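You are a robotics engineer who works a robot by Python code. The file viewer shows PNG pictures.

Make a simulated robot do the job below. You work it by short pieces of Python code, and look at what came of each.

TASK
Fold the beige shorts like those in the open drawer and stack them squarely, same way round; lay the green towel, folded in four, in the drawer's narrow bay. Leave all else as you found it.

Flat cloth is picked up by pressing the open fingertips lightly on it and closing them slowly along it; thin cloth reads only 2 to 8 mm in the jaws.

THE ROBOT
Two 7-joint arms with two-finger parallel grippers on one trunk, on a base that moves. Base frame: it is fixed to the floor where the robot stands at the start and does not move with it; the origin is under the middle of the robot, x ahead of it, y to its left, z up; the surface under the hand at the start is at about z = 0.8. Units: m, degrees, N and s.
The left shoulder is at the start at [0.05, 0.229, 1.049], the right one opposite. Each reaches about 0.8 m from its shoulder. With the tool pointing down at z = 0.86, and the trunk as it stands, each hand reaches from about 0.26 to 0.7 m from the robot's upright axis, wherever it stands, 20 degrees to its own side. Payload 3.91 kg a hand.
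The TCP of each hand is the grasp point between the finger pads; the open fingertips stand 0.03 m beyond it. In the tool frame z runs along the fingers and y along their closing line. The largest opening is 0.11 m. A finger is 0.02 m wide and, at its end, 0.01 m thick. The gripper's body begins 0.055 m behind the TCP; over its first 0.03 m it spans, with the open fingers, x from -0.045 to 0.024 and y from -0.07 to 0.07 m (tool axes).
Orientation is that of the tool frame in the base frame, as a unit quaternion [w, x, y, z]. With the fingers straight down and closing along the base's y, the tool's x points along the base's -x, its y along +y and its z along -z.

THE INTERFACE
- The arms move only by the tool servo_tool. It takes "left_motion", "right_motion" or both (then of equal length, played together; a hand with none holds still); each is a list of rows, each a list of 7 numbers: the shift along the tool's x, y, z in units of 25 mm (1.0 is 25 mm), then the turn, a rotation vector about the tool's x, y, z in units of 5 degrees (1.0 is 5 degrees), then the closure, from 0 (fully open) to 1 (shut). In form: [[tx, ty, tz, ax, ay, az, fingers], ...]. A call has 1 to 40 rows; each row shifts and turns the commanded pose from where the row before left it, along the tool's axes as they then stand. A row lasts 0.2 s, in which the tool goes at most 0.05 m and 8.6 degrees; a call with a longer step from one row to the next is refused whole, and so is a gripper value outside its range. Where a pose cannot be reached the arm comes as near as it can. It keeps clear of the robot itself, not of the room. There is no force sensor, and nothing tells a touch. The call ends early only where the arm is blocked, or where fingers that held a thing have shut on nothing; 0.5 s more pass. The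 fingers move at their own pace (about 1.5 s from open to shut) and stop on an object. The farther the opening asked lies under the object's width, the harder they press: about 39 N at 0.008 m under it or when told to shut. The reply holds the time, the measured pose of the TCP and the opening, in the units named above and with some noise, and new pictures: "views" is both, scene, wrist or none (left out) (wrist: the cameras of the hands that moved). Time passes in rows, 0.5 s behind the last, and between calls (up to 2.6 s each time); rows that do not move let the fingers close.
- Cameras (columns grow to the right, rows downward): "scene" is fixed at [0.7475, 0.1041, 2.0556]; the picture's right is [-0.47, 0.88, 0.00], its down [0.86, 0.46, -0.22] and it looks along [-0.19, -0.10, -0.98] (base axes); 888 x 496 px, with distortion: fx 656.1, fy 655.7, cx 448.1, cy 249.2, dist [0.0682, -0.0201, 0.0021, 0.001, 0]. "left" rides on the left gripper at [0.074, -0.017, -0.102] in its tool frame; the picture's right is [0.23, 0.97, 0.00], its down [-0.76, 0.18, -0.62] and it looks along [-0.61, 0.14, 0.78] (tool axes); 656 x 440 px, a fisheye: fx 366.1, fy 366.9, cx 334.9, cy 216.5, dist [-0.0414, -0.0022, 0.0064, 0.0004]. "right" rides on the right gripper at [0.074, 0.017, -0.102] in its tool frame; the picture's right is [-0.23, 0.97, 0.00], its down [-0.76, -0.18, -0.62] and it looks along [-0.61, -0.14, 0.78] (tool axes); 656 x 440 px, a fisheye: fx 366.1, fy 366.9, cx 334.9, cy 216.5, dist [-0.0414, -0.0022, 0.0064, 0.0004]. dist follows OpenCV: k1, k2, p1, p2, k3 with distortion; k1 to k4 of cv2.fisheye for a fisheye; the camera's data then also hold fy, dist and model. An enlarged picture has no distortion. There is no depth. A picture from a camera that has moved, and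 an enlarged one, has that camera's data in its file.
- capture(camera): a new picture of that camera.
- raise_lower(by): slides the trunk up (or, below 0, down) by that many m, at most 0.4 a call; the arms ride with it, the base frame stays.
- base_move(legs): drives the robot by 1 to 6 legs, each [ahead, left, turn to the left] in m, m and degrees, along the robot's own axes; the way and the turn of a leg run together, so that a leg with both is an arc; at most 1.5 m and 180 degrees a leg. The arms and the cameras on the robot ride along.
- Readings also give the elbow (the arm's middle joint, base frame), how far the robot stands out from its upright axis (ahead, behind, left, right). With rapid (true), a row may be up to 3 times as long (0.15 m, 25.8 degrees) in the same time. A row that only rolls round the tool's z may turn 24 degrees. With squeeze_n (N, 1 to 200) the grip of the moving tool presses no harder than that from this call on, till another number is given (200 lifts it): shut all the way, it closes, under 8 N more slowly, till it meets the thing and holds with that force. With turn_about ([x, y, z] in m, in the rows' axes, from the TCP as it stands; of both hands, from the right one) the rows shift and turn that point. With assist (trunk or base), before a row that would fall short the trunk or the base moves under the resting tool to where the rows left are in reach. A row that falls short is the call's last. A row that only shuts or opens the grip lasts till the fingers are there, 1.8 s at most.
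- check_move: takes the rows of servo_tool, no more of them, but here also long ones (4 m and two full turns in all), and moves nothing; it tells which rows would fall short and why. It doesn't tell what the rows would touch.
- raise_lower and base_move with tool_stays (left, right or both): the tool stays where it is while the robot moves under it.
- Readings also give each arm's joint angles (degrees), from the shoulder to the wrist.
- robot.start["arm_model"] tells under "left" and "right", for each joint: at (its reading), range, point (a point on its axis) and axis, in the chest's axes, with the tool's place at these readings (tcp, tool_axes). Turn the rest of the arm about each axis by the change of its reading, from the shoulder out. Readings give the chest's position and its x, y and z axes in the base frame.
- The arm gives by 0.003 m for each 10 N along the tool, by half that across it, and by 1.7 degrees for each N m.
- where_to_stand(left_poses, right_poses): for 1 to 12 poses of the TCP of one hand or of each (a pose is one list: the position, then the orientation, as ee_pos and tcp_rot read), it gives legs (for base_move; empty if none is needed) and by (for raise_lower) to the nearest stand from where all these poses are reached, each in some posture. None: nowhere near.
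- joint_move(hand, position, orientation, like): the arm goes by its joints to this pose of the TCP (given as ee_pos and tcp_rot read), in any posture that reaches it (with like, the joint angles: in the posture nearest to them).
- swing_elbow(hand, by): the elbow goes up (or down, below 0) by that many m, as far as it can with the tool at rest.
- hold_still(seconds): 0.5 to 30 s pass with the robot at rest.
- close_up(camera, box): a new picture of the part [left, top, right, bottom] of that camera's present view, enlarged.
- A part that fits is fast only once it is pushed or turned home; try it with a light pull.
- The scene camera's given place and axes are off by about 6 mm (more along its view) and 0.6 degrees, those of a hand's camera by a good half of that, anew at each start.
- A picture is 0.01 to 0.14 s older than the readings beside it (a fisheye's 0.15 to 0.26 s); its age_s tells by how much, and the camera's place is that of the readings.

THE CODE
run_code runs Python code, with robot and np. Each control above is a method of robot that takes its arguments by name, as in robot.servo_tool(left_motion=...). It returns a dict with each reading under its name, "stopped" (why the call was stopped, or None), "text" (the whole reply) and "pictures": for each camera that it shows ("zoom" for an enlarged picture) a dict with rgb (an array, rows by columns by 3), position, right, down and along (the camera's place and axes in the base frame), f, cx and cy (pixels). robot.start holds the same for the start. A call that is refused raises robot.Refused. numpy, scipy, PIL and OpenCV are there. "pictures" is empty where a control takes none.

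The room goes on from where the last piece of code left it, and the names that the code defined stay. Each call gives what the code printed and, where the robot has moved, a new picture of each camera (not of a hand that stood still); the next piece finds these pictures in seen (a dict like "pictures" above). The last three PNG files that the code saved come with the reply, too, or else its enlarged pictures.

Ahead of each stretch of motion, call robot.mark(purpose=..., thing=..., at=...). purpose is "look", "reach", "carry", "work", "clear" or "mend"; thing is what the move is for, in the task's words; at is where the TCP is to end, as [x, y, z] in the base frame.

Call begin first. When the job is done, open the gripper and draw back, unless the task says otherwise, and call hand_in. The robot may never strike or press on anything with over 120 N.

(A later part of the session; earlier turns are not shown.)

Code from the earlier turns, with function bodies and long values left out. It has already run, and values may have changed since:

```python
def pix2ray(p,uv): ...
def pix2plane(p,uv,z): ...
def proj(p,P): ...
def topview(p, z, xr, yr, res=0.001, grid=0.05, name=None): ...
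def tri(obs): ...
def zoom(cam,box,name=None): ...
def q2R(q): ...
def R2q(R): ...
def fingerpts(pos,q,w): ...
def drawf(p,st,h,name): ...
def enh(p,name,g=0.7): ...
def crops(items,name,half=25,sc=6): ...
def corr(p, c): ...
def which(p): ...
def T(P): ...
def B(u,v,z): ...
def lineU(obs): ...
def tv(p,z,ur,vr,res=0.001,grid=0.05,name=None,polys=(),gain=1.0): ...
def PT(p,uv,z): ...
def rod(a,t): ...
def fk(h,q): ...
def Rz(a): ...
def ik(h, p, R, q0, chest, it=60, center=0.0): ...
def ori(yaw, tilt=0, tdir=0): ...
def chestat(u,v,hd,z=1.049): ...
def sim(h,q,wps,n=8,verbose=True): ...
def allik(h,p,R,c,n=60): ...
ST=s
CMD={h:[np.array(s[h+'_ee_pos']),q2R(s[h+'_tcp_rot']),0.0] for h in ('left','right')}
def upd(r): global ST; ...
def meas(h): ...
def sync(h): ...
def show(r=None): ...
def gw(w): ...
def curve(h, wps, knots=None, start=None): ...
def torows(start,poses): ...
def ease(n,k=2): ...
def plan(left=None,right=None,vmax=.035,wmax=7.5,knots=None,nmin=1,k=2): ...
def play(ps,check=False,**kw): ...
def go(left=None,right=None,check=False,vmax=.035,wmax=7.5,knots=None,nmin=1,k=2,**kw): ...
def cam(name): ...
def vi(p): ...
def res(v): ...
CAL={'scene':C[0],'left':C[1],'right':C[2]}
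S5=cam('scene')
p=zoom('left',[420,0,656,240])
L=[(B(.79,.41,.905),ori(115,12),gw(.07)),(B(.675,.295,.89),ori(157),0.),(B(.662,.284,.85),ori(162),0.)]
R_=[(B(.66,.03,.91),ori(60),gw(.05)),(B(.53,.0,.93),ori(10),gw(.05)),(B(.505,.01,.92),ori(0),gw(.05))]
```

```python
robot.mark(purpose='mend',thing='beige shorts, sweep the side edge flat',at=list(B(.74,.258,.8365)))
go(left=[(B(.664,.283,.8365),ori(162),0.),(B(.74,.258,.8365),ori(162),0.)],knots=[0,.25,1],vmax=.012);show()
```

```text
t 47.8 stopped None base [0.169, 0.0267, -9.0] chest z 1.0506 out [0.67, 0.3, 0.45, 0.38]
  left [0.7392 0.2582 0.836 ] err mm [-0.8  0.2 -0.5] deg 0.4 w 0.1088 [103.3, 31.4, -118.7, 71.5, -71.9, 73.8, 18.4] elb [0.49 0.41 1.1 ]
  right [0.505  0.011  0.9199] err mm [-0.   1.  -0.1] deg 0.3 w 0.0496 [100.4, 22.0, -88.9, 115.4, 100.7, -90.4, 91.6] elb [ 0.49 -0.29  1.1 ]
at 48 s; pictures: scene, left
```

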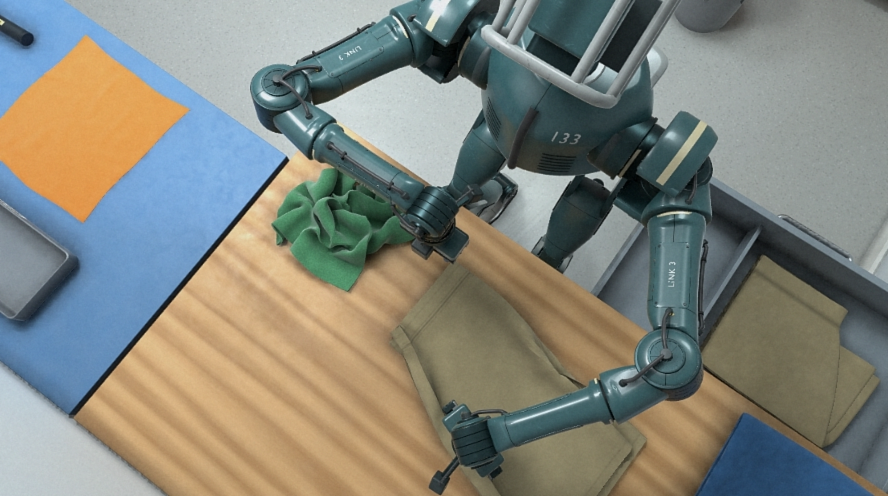

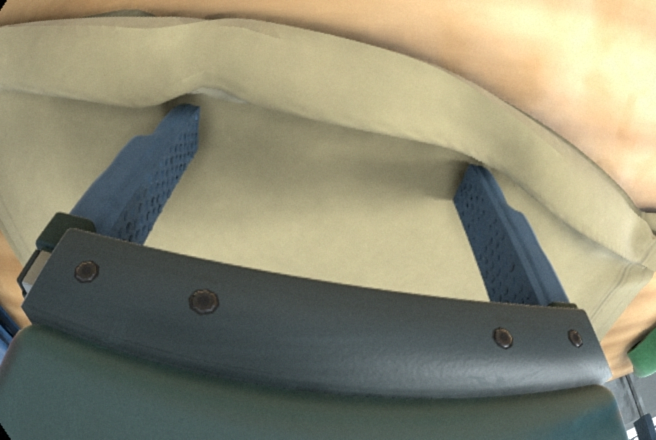

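```python
robot.mark(purpose='mend',thing='beige shorts, sweep the side edge flat',at=list(B(.845,.225,.835)))
L=[(B(.795,.241,.8355),ori(162),0.),(B(.845,.225,.8345),ori(162,8,-18),0.)]
r=go(left=L,vmax=.013,check=True)
if 'every row' in r['text']:
    go(left=L,vmax=.013);show()
```

```text
11 rows: every row is in reach
t 50.5 stopped None base [0.169, 0.0267, -9.0] chest z 1.0506 out [0.76, 0.3, 0.34, 0.38]
  left [0.8444 0.2262 0.8349] err mm [-0.6  1.2  0.4] deg 0.1 w 0.1088 [92.9, 11.3, -112.8, 29.5, -69.1, 73.7, -0.1] elb [0.53 0.31 1.06]
  right [0.505  0.0111 0.9199] err mm [-0.   1.1 -0.1] deg 0.3 w 0.0496 [100.4, 22.0, -88.9, 115.4, 100.7, -90.4, 91.6] elb [ 0.49 -0.29  1.1 ]
at 50 s; pictures: scene, left
```

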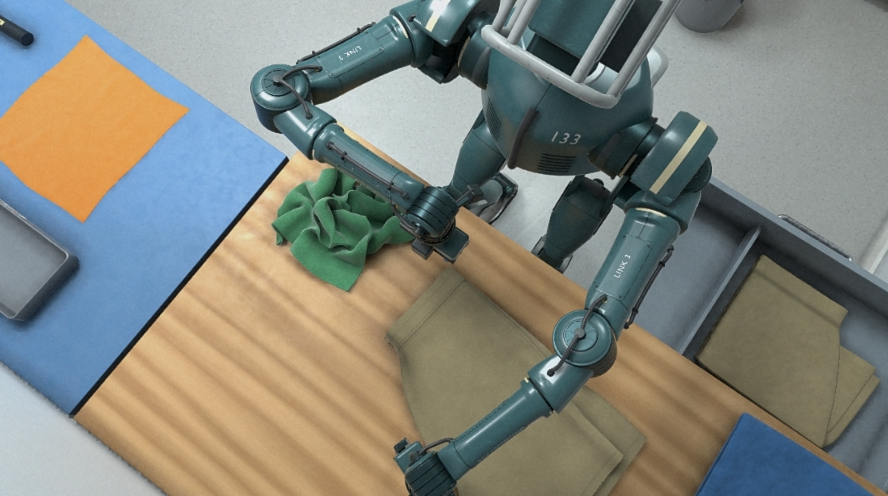

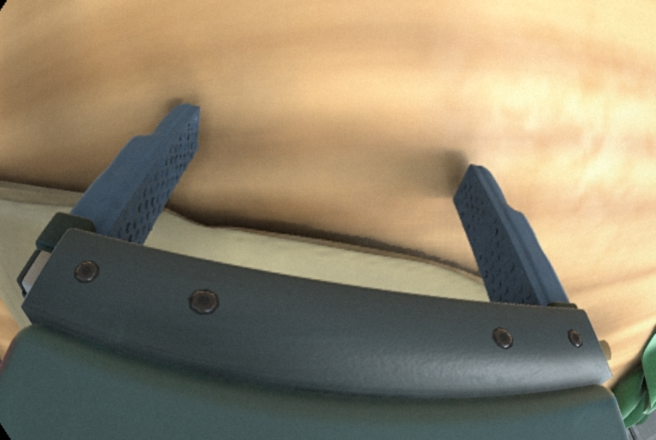

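```python
S6=cam('scene');L6=cam('left');R6=cam('right')
p=zoom('scene',[370,250,670,496]);enh(p,'z1.png',1.0);Z6=corr(p,CAL['scene'])
tv(Z6,0.806,(0.42,0.9),(-0.05,0.6),res=0.0006,name='t2.png');
tv(L6,0.806,(0.42,0.9),(-0.05,0.6),res=0.0006,name='t1.png');
```

```text
at 50 s; pictures: z1.png, t2.png, t1.png
```

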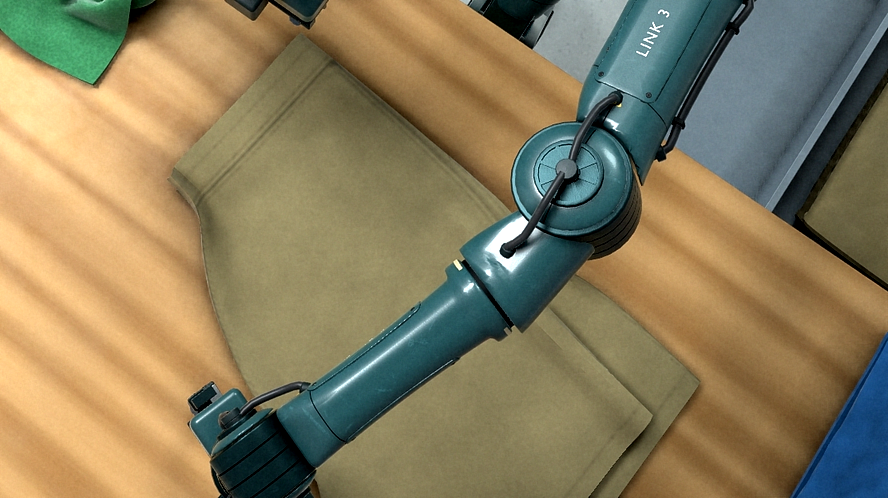

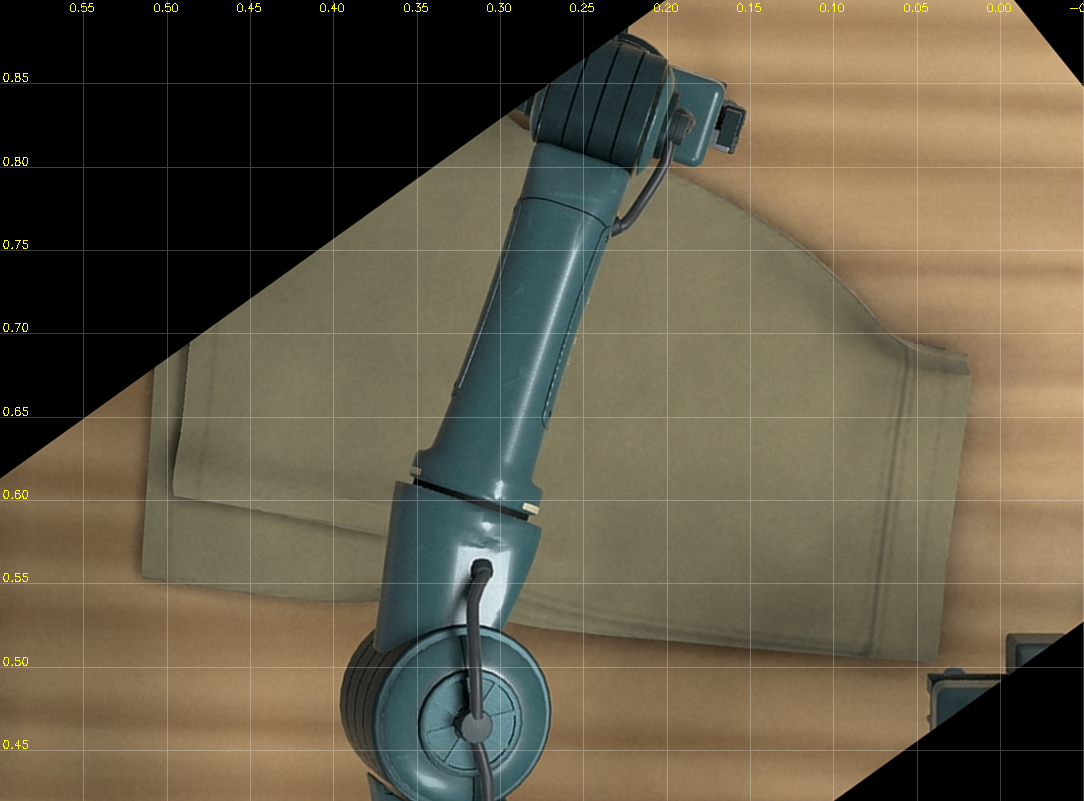

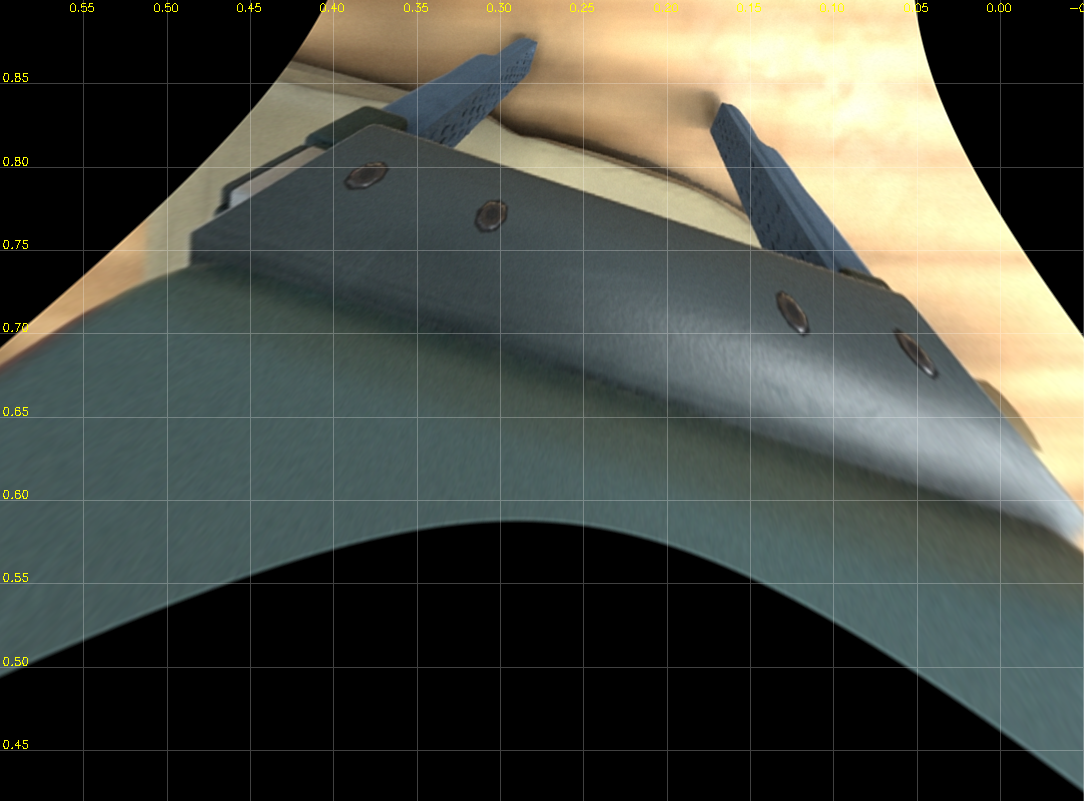

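```python
robot.mark(purpose='mend',thing='beige shorts, slide the top leg back',at=list(B(.635,.395,.835)))
L=[(B(.83,.25,.885),ori(165,5,-18),0.),(B(.70,.37,.895),ori(172),0.),(B(.64,.395,.865),ori(174),0.)]
go(left=L);show()
S7=cam('scene');L7=cam('left')
p=zoom('scene',[370,250,670,496]);enh(p,'z1.png',1.0);Z7=corr(p,CAL['scene'])
tv(Z7,0.806,(0.42,0.9),(-0.05,0.6),res=0.0006,name='t2.png');
```

```text
t 53.8 stopped None base [0.169, 0.0267, -9.0] chest z 1.0492 out [0.57, 0.3, 0.56, 0.38]
  left [0.6401 0.3953 0.8652] err mm [0.1 0.3 0.2] deg 0.3 w 0.1088 [116.6, 61.6, -124.2, 96.7, -78.8, 78.2, 25.8] elb [0.38 0.53 1.11]
  right [0.5051 0.0109 0.9199] err mm [ 0.1  0.9 -0.1] deg 0.3 w 0.0496 [100.6, 22.0, -88.8, 115.4, 100.8, -90.5, 91.6] elb [ 0.49 -0.29  1.1 ]
at 54 s; pictures: scene, left, z1.png, t2.png
```

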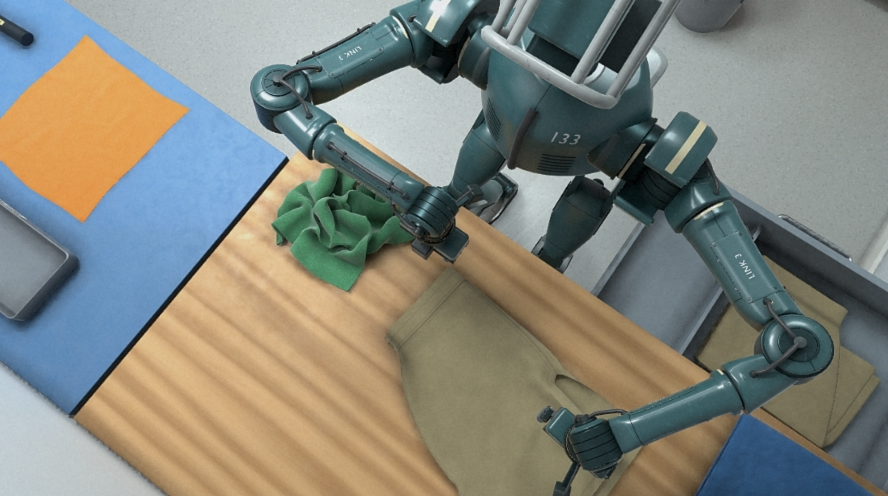

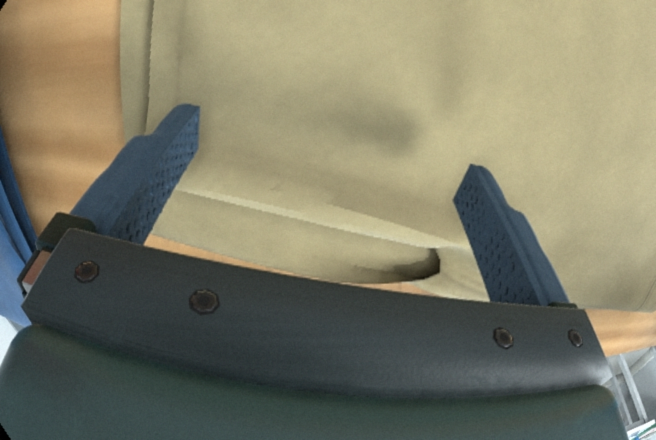

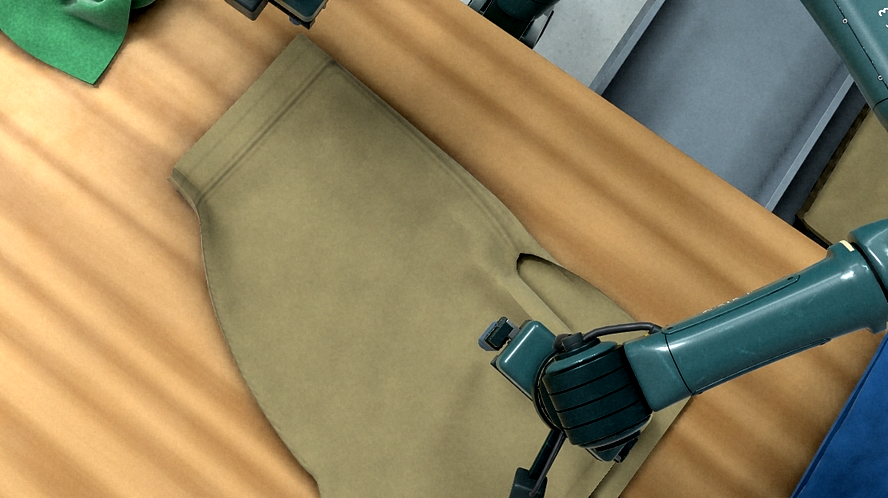

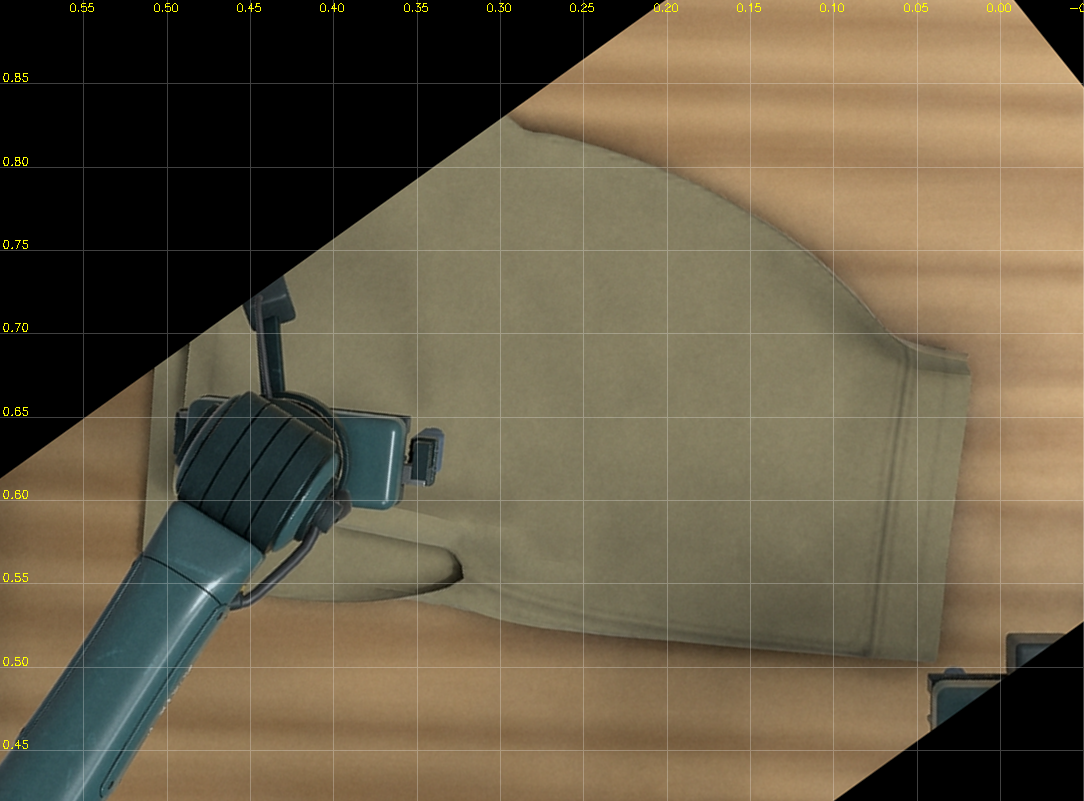

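```python
robot.mark(purpose='mend',thing='beige shorts, slide the top leg back',at=list(B(.58,.403,.8335)))
go(left=[(B(.607,.395,.85),ori(169),0.),(B(.605,.395,.8335),ori(169),0.)],vmax=.012);show()
go(left=[(B(.58,.403,.8335),ori(169),0.)],vmax=.008);show()
p=zoom('scene',[370,250,670,496]);Z8=corr(p,CAL['scene'])
tv(Z8,0.806,(0.42,0.9),(-0.05,0.6),res=0.0006,name='t2.png');
```

```text
t 55.6 stopped None base [0.169, 0.0267, -9.0] chest z 1.0504 out [0.54, 0.3, 0.58, 0.38]
  left [0.6048 0.3952 0.8346] err mm [-0.2  0.2  1.1] deg 0.1 w 0.1088 [112.1, 67.9, -122.0, 105.1, -85.0, 77.0, 25.1] elb [0.36 0.55 1.09]
  right [0.505  0.0108 0.9199] err mm [ 0.   0.8 -0.1] deg 0.3 w 0.0496 [100.4, 22.0, -88.9, 115.4, 100.7, -90.4, 91.6] elb [ 0.49 -0.29  1.1 ]
t 56.8 stopped None base [0.169, 0.0267, -9.0] chest z 1.0504 out [0.51, 0.3, 0.59, 0.38]
  left [0.5802 0.4031 0.8341] err mm [0.2 0.1 0.6] deg 0.1 w 0.1088 [113.2, 73.1, -122.1, 110.1, -87.1, 78.5, 25.7] elb [0.33 0.56 1.08]
  right [0.505  0.0109 0.9199] err mm [ 0.   0.9 -0.1] deg 0.3 w 0.0496 [100.5, 22.0, -88.9, 115.4, 100.7, -90.4, 91.6] elb [ 0.49 -0.29  1.1 ]
at 57 s; pictures: scene, left, t2.png
```

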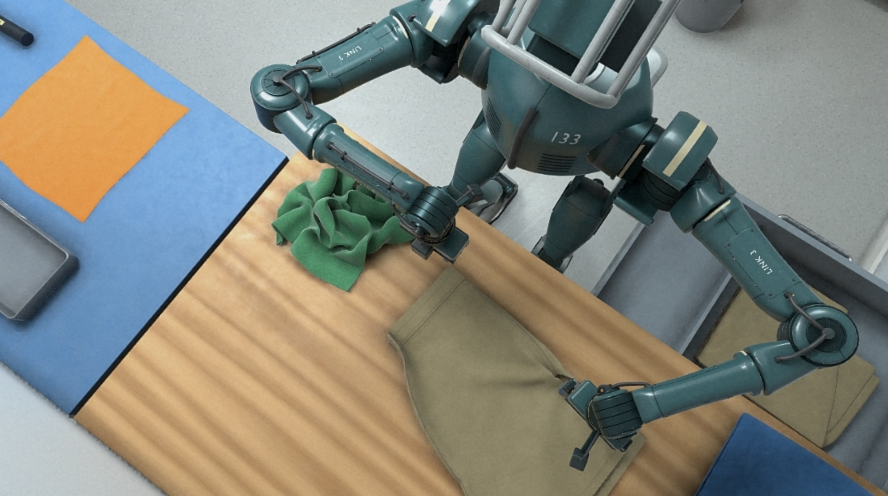

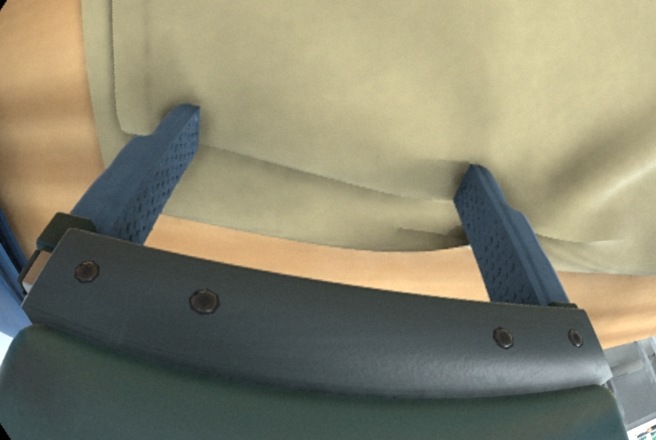

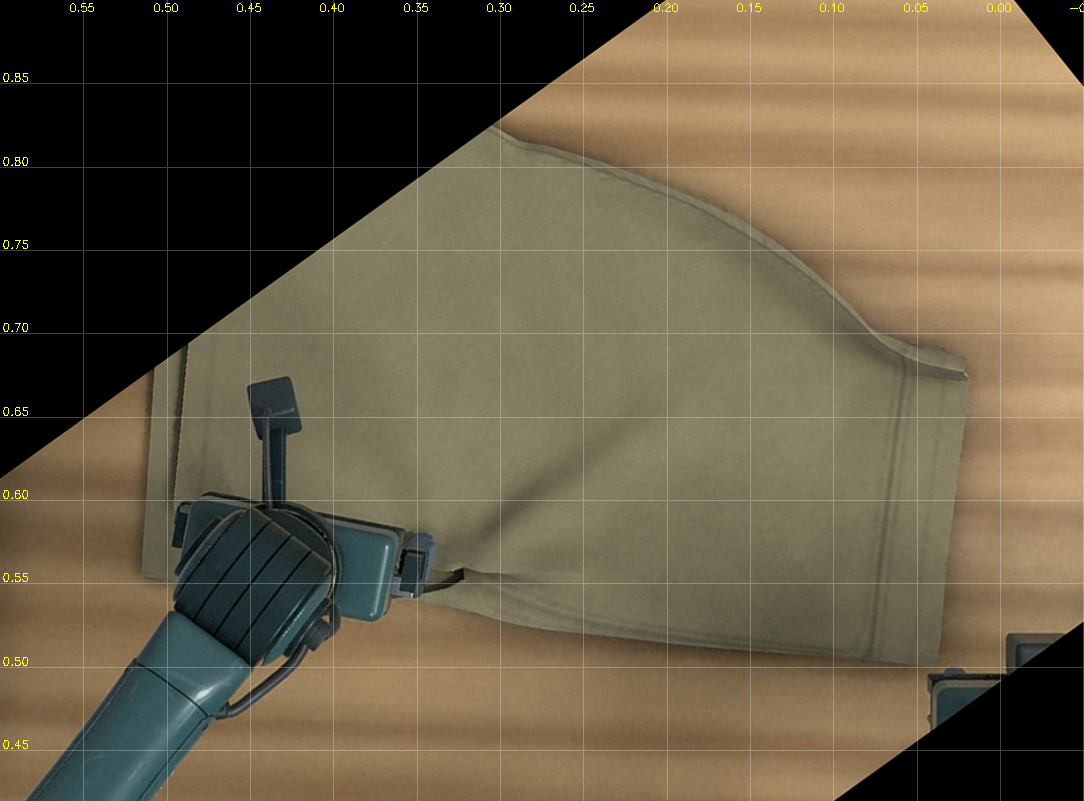

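```python
robot.mark(purpose='mend',thing='beige shorts, slide the top leg back',at=list(B(.555,.415,.8325)))
go(left=[(B(.555,.415,.8325),ori(170),0.)],vmax=.008);show()
p=zoom('scene',[370,250,670,496]);Z8=corr(p,CAL['scene'])
tv(Z8,0.806,(0.42,0.9),(-0.05,0.6),res=0.0006,name='t2.png');
```

```text
t 58.0 stopped None base [0.169, 0.0267, -9.0] chest z 1.0504 out [0.48, 0.3, 0.6, 0.38]
  left [0.555  0.4155 0.8335] err mm [0.  0.5 1. ] deg 0.3 w 0.1088 [114.2, 79.2, -121.9, 114.8, -89.4, 80.6, 26.2] elb [0.3  0.57 1.07]
  right [0.5051 0.0108 0.9199] err mm [ 0.1  0.8 -0.1] deg 0.3 w 0.0496 [100.5, 22.0, -88.9, 115.4, 100.7, -90.4, 91.6] elb [ 0.49 -0.29  1.1 ]
at 58 s; pictures: scene, left, t2.png
```

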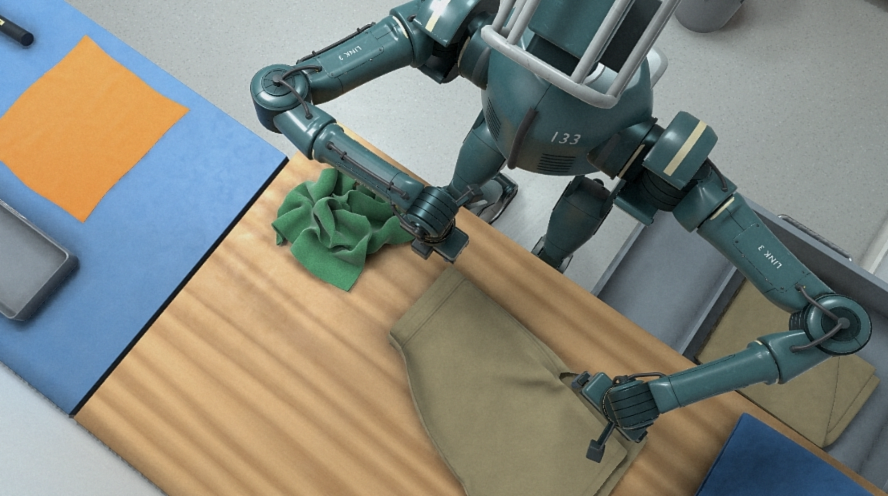

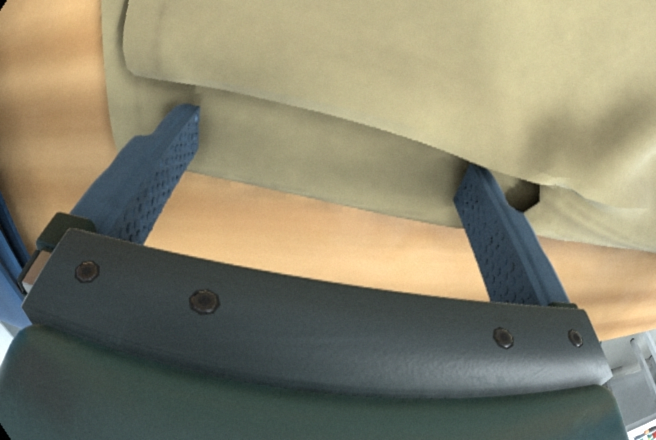

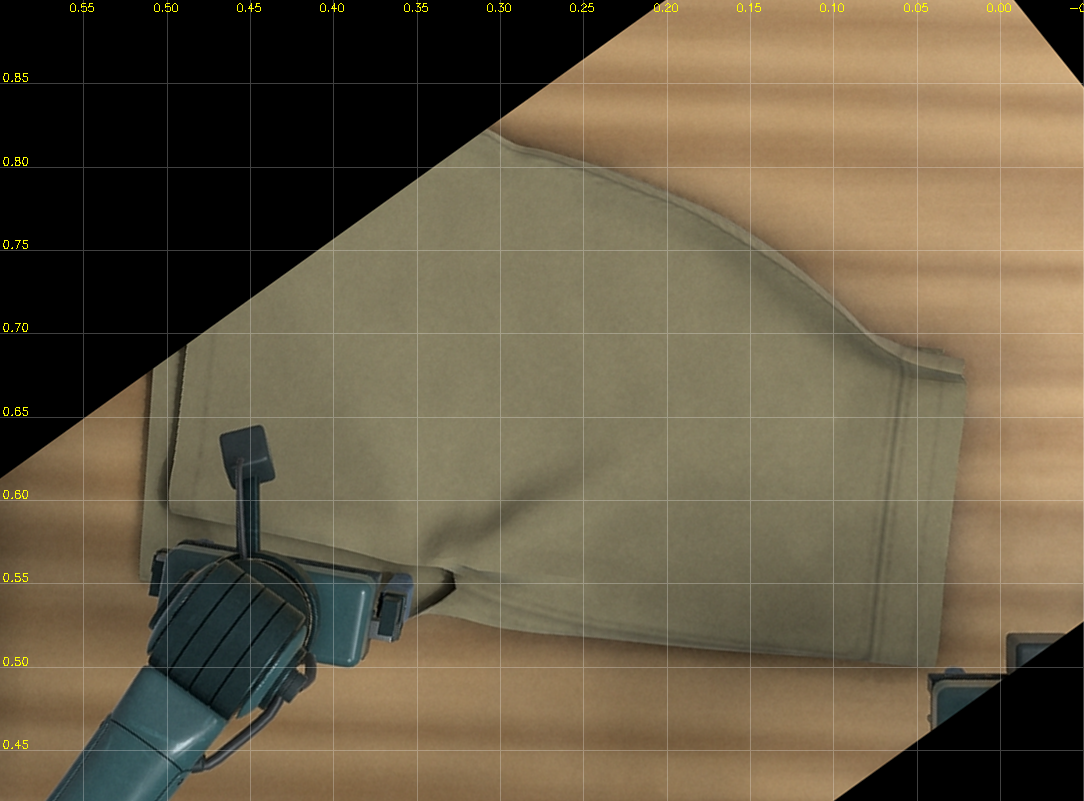

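```python
robot.mark(purpose='mend',thing='beige shorts, inner edge of the top leg',at=list(B(.586,.418,.8325)))
L=[(B(.565,.416,.868),ori(150),gw(.07)),(B(.585,.418,.862),ori(84),gw(.04)),(B(.586,.418,.8325),ori(78),gw(.04))]
go(left=L,knots=[0,.25,.78,1]);show()
```

```text
t 62.6 stopped None base [0.169, 0.0267, -9.0] chest z 1.0501 out [0.47, 0.3, 0.59, 0.38]
  left [0.5862 0.4183 0.8335] err mm [0.2 0.3 1. ] deg 0.2 w 0.0382 [111.2, 73.9, -119.9, 107.4, -87.2, 79.4, -68.3] elb [0.33 0.56 1.08]
  right [0.5051 0.0108 0.9199] err mm [ 0.1  0.8 -0.1] deg 0.3 w 0.0496 [100.5, 22.0, -88.9, 115.4, 100.7, -90.5, 91.6] elb [ 0.49 -0.29  1.1 ]
at 63 s; pictures: scene, left
```

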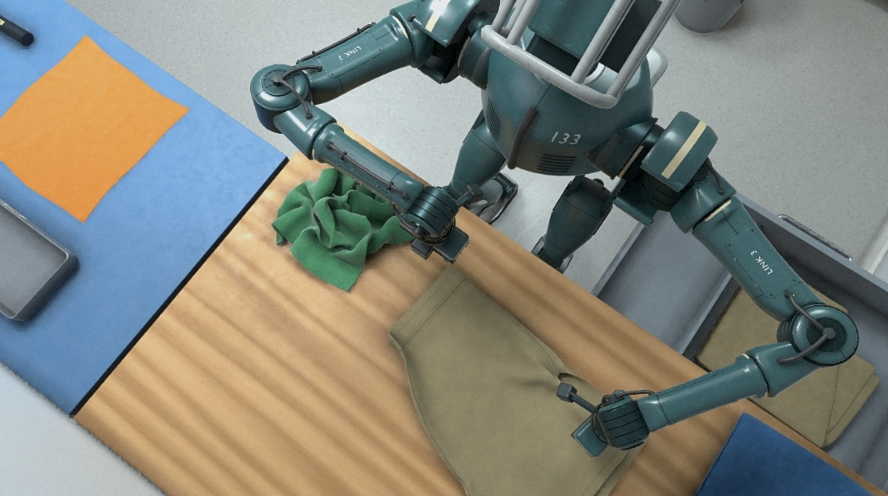

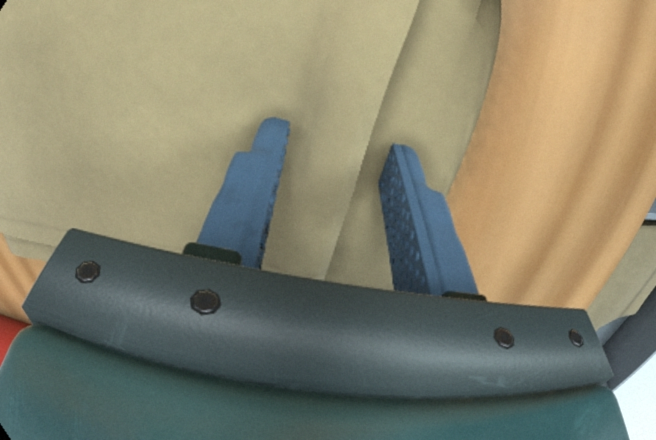

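```python
robot.mark(purpose='mend',thing='beige shorts, pinch the top leg',at=list(B(.59,.417,.852)))
go(left=[(B(.596,.416,.8325),None,1.)],nmin=8,k=0);show()
go(left=[(B(.592,.418,.85),None,1.)],nmin=3);show()
zoom('left',[260,20,520,280],'z1.png');
```

```text
t 64.5 stopped None base [0.169, 0.0267, -9.0] chest z 1.0501 out [0.48, 0.3, 0.58, 0.38]
  left [0.5962 0.4162 0.8332] err mm [0.2 0.2 0.7] deg 0.4 w 0.0024 [110.4, 72.0, -119.4, 105.4, -86.6, 78.8, -68.6] elb [0.34 0.56 1.08]
  right [0.5049 0.0109 0.92  ] err mm [-0.1  0.9  0. ] deg 0.3 w 0.0496 [100.5, 22.0, -88.9, 115.4, 100.8, -90.5, 91.6] elb [ 0.49 -0.29  1.1 ]
t 65.4 stopped None base [0.169, 0.0267, -9.0] chest z 1.0501 out [0.48, 0.3, 0.59, 0.38]
  left [0.5918 0.418  0.8505] err mm [-0.2 -0.   0.5] deg 0.2 w 0.0024 [112.3, 73.4, -118.1, 106.5, -85.9, 81.8, -68.8] elb [0.33 0.56 1.08]
  right [0.5051 0.0109 0.9199] err mm [ 0.1  0.9 -0.1] deg 0.3 w 0.0496 [100.5, 22.0, -88.9, 115.4, 100.8, -90.5, 91.6] elb [ 0.49 -0.29  1.1 ]
at 65 s; pictures: scene, left, z1.png
```

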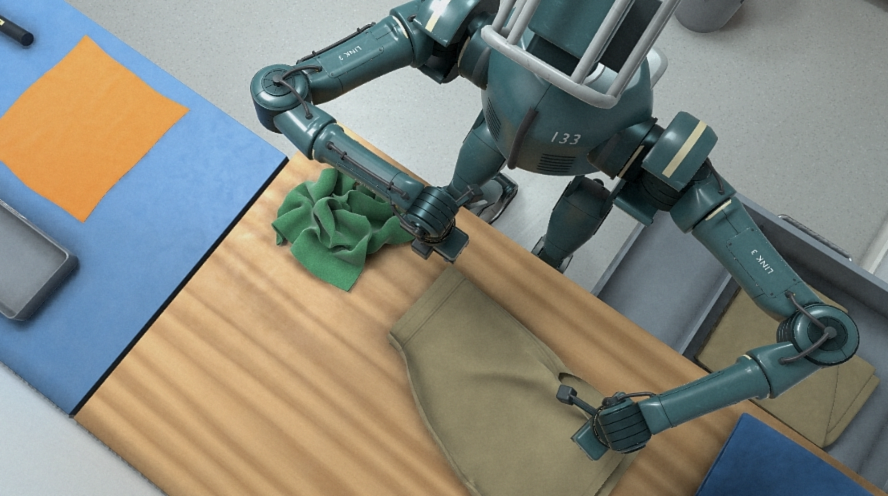

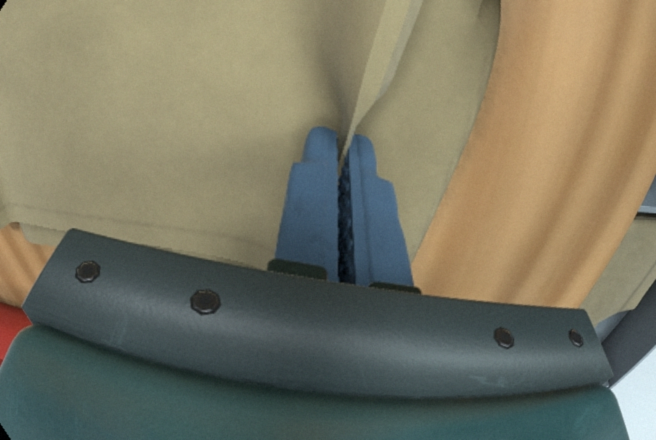

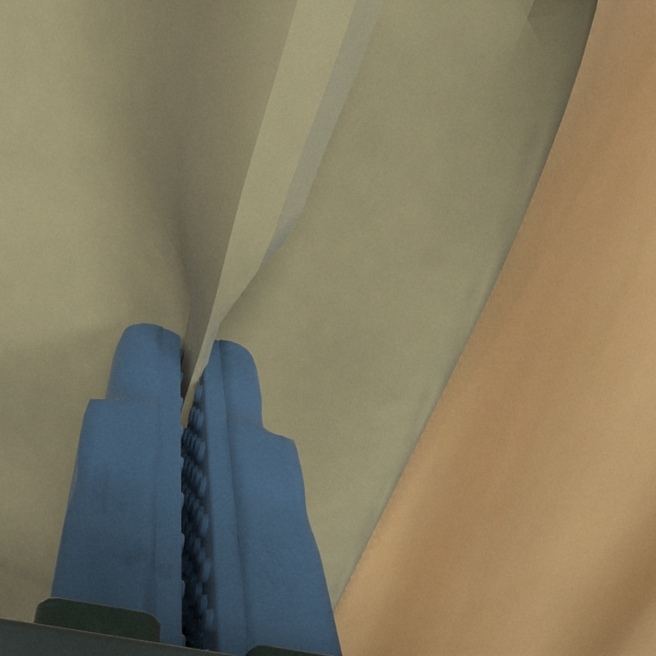

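```python
robot.mark(purpose='mend',thing='beige shorts, align leg on leg',at=list(B(.558,.431,.842)))
go(left=[(B(.572,.426,.849),None,1.),(B(.558,.431,.842),ori(81),1.)],vmax=.008);show()
p=zoom('scene',[370,250,670,496]);Z8=corr(p,CAL['scene'])
tv(Z8,0.806,(0.42,0.9),(-0.05,0.6),res=0.0006,name='t2.png');
```

```text
t 67.1 stopped None base [0.169, 0.0267, -9.0] chest z 1.0501 out [0.44, 0.3, 0.6, 0.38]
  left [0.5583 0.4312 0.8426] err mm [0.3 0.2 0.6] deg 0.3 w 0.0024 [112.5, 80.5, -118.0, 112.3, -88.6, 83.5, -66.4] elb [0.3  0.58 1.07]
  right [0.5051 0.0109 0.9199] err mm [ 0.1  0.9 -0.1] deg 0.3 w 0.0496 [100.5, 22.0, -88.9, 115.4, 100.8, -90.5, 91.6] elb [ 0.49 -0.29  1.1 ]
at 67 s; pictures: scene, left, t2.png
```

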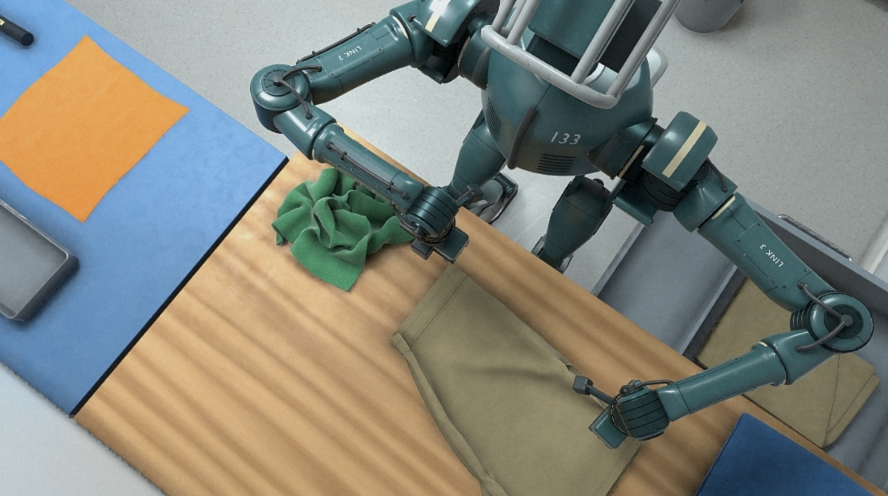

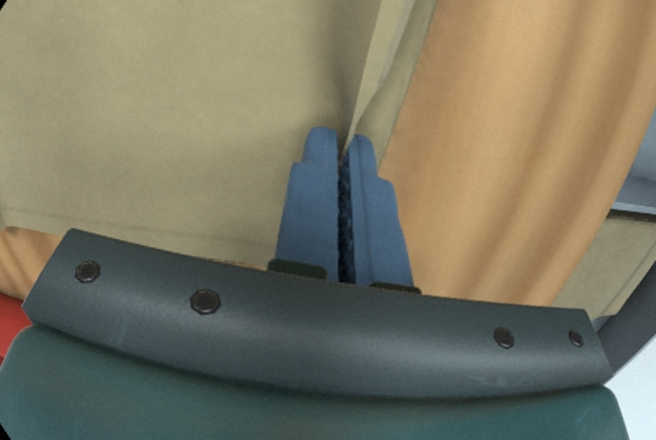

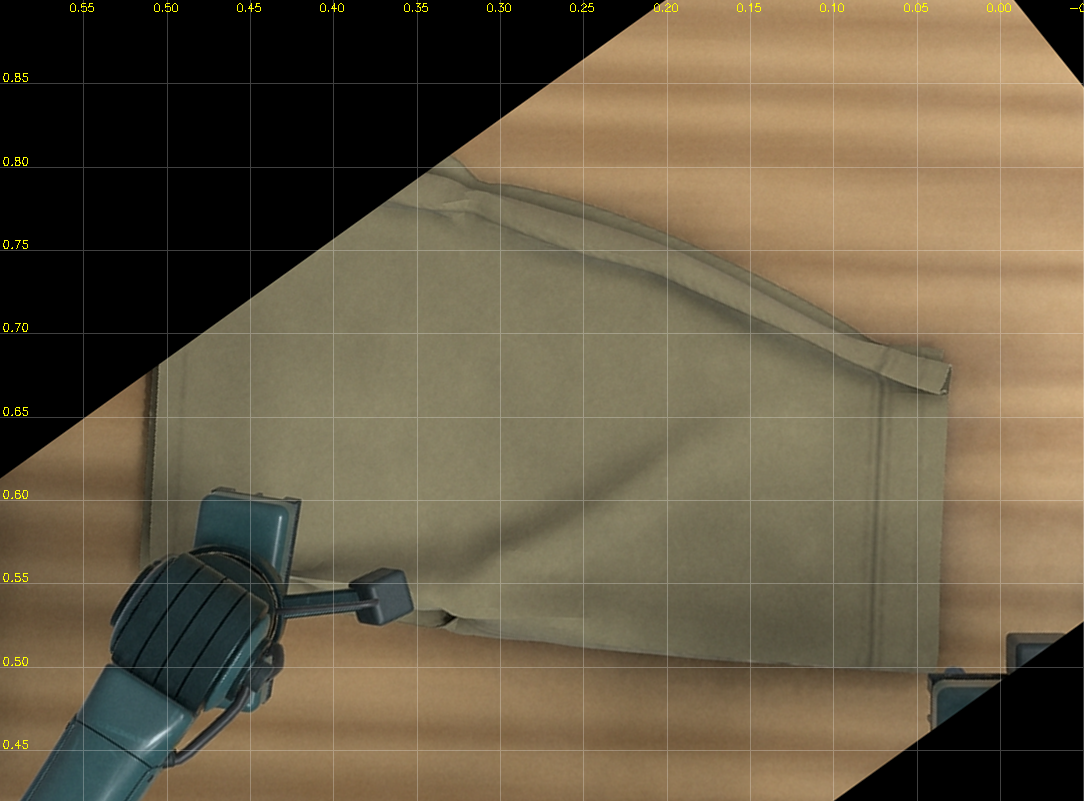

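```python
robot.mark(purpose='clear',thing='beige shorts',at=list(B(.58,.36,.92)))
go(left=[(B(.556,.431,.841),None,gw(.04))],nmin=4,k=0)
go(left=[(B(.552,.43,.875),ori(84),gw(.04)),(B(.60,.33,.925),ori(120),gw(.055))]);show()
p=zoom('scene',[370,250,670,496]);Z8=corr(p,CAL['scene'])
tv(Z8,0.806,(0.42,0.9),(-0.05,0.6),res=0.0006,name='t2.png');
```

```text
t 70.9 stopped None base [0.169, 0.0267, -9.0] chest z 1.05 out [0.51, 0.3, 0.56, 0.38]
  left [0.5997 0.3295 0.925 ] err mm [-0.3 -0.5  0. ] deg 0.4 w 0.0549 [119.9, 60.7, -115.1, 108.8, -76.3, 87.3, -13.7] elb [0.38 0.53 1.13]
  right [0.5051 0.0109 0.9198] err mm [ 0.1  0.9 -0.2] deg 0.3 w 0.0496 [100.5, 22.0, -88.9, 115.4, 100.8, -90.5, 91.6] elb [ 0.49 -0.29  1.1 ]
at 71 s; pictures: scene, left, t2.png
```

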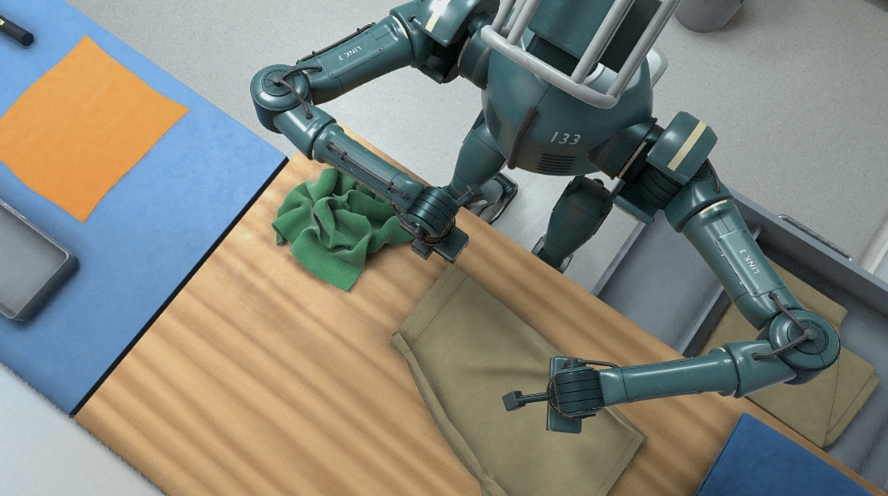

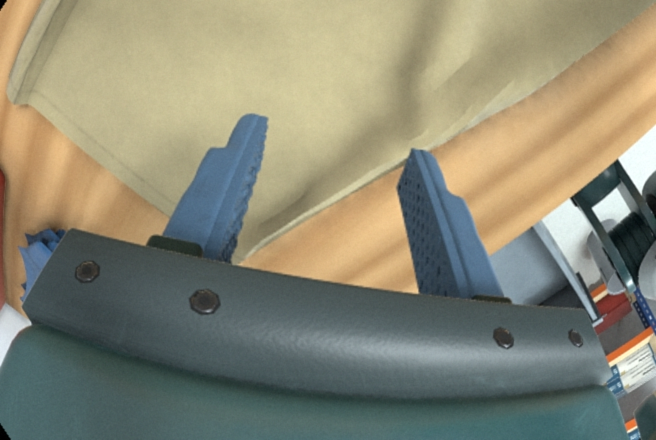

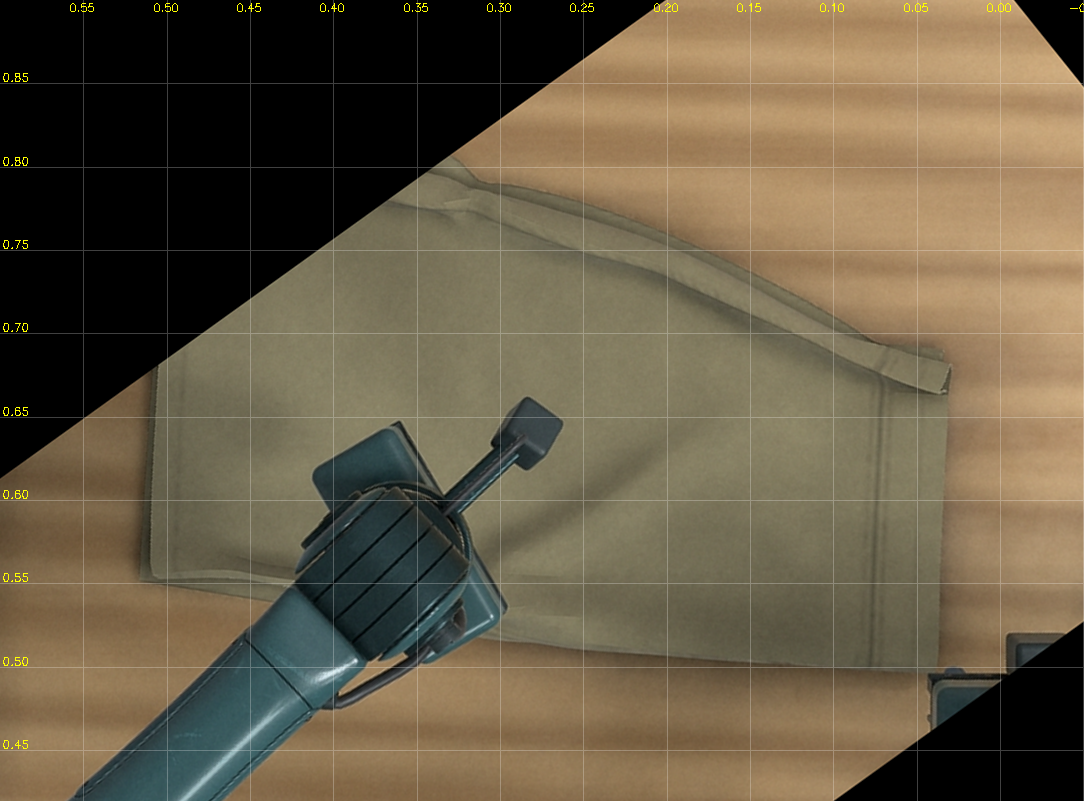

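```python
p=zoom('left',[0,0,160,160]);enh(p,'z1.png',1.0)
p=zoom('scene',[380,310,500,496]);enh(p,'z2.png',1.0)
def curchest(): return (np.array(ST['chest position']),np.array(ST['chest axes']).T)
cc=curchest();print(cc)
bu,bv=T(cc[0])[:2];print(bu,bv)
for hd,dz in ((18,0.0),(12,0.0)):
    cu=chestat(bu,bv,-1.7,1.05+dz);c2=chestat(bu,bv,hd,1.05+dz)
    print(hd)
    sim('left',ST['left_joint angles'],[(CMD['left'][0],CMD['left'][1],cc),(B(.65,.045,.835),ori(178),cc),(B(.62,-.03,1.05),ori(178),cu),(B(.62,.12,1.05),ori(178),cu),(B(.62,.12,1.05),ori(178),c2),(B(.62,.35,.85),ori(178),c2),(B(.62,.42,.85),ori(178),c2),(B(.74,.12,.835),ori(178),c2)])
    sim('right',ST['right_joint angles'],[(CMD['right'][0],CMD['right'][1],cc),(B(.513,.05,.835),ori(-2),cc),(B(.483,-.025,1.05),ori(-2),cu),(B(.483,.12,1.05),ori(-2),cu),(B(.483,.12,1.05),ori(-2),c2),(B(.483,.35,.85),ori(-2),c2),(B(.483,.42,.85),ori(-2),c2),(B(.5,.12,.835),ori(-2),c2)])
```

```text
(array([0.1691, 0.0258, 1.05  ]), array([[ 0.9876,  0.1568,  0.0001],
       [-0.1568,  0.9876,  0.    ],
       [-0.0001,  0.    ,  1.    ]]))
0.16445316490434025 0.04707023000736103
18
left [0.65 0.04 0.84] [  98.   12. -106.   82.  -80.   77.   67.] err 0.000 0.0 worst 0.000 elbow [0.53 0.31 1.09]
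left [ 0.62 -0.03  1.05] [118.  -1. -95.  65. -63.  97.  66.] err 0.000 0.0 worst 0.000 elbow [0.49 0.24 1.19]
left [0.62 0.12 1.05] [ 123.   25. -100.   88.  -61.   95.   61.] err 0.000 0.0 worst 0.000 elbow [0.47 0.38 1.2 ]
left [0.62 0.12 1.05] [120.  -3. -98.  64. -59.  95.  46.] err 0.000 0.0 worst 0.000 elbow [0.41 0.33 1.2 ]
left [0.62 0.35 0.85] [ 101.   29. -109.   83.  -79.   78.   31.] err 0.000 0.0 worst 0.000 elbow [0.36 0.49 1.1 ]
left [0.62 0.42 0.85] [  97.   36. -103.   78.  -83.   82.   21.] err 0.000 0.0 worst 0.000 elbow [0.34 0.52 1.08]
left [0.74 0.12 0.84] [ 87. -20. -90.  26. -92.  87.  26.] err 0.012 1.5 worst 0.012 elbow [0.45 0.25 1.04]
right [0.51 0.05 0.84] [ 95.  14. -99. 109.  92. -81.  95.] err 0.000 0.0 worst 0.000 elbow [ 0.51 -0.25  1.07]
right [ 0.48 -0.03  1.05] [120.  28. -84. 113. 122. -97.  89.] err 0.000 0.0 worst 0.000 elbow [ 0.45 -0.32  1.19]
right [0.48 0.12 1.05] [122.   2. -86.  92. 122. -93.  93.] err 0.000 0.0 worst 0.000 elbow [ 0.47 -0.18  1.22]
right [0.48 0.12 1.05] [124.  22. -89. 108. 124. -93. 107.] err 0.000 0.0 worst 0.000 elbow [ 0.55 -0.17  1.21]
right [0.48 0.35 0.85] [ 92. -20. -94.  62.  94. -86. 102.] err 0.000 0.0 worst 0.000 elbow [0.51 0.05 1.06]
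right [0.48 0.42 0.85] [ 92. -20. -96.  53.  95. -82. 105.] err 0.076 12.6 worst 0.076 elbow [0.51 0.05 1.06]
right [0.5  0.12 0.84] [ 94.  23. -99. 117.  90. -81. 114.] err 0.000 0.0 worst 0.037 elbow [ 0.59 -0.16  1.07]
12
left [0.65 0.04 0.84] [  98.   12. -106.   82.  -80.   77.   67.] err 0.000 0.0 worst 0.000 elbow [0.53 0.31 1.09]
left [ 0.62 -0.03  1.05] [118.  -1. -95.  65. -63.  97.  66.] err 0.000 0.0 worst 0.000 elbow [0.49 0.24 1.19]
left [0.62 0.12 1.05] [ 123.   25. -100.   88.  -61.   95.   61.] err 0.000 0.0 worst 0.000 elbow [0.47 0.38 1.2 ]
left [0.62 0.12 1.05] [121.   6. -99.  72. -59.  94.  51.] err 0.000 0.0 worst 0.000 elbow [0.43 0.35 1.21]
left [0.62 0.35 0.85] [ 102.   39. -109.   90.  -81.   79.   35.] err 0.000 0.0 worst 0.000 elbow [0.37 0.51 1.1 ]
left [0.62 0.42 0.85] [  97.   46. -103.   86.  -84.   83.   24.] err 0.000 0.0 worst 0.000 elbow [0.34 0.53 1.07]
left [0.74 0.12 0.84] [ 90. -12. -98.  32. -83.  85.  30.] err 0.000 0.0 worst 0.000 elbow [0.48 0.26 1.05]
right [0.51 0.05 0.84] [ 95.  14. -99. 109.  92. -81.  95.] err 0.000 0.0 worst 0.000 elbow [ 0.51 -0.25  1.07]
right [ 0.48 -0.03  1.05] [120.  28. -84. 113. 122. -97.  89.] err 0.000 0.0 worst 0.000 elbow [ 0.45 -0.32  1.19]
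right [0.48 0.12 1.05] [122.   2. -86.  92. 122. -93.  93.] err 0.000 0.0 worst 0.000 elbow [ 0.47 -0.18  1.22]
right [0.48 0.12 1.05] [123.  16. -88. 103. 123. -93. 103.] err 0.000 0.0 worst 0.000 elbow [ 0.52 -0.18  1.22]
right [0.48 0.35 0.85] [ 86. -20. -87.  63.  84. -91. 103.] err 0.040 7.1 worst 0.040 elbow [0.51 0.01 1.03]
right [0.48 0.42 0.85] [ 85. -20. -88.  58.  84. -86. 106.] err 0.105 15.1 worst 0.105 elbow [0.51 0.01 1.03]
right [0.5  0.12 0.84] [ 89.  17. -94. 112.  88. -86. 110.] err 0.000 0.0 worst 0.071 elbow [ 0.57 -0.17  1.04]
at 71 s; pictures: z1.png, z2.png
```

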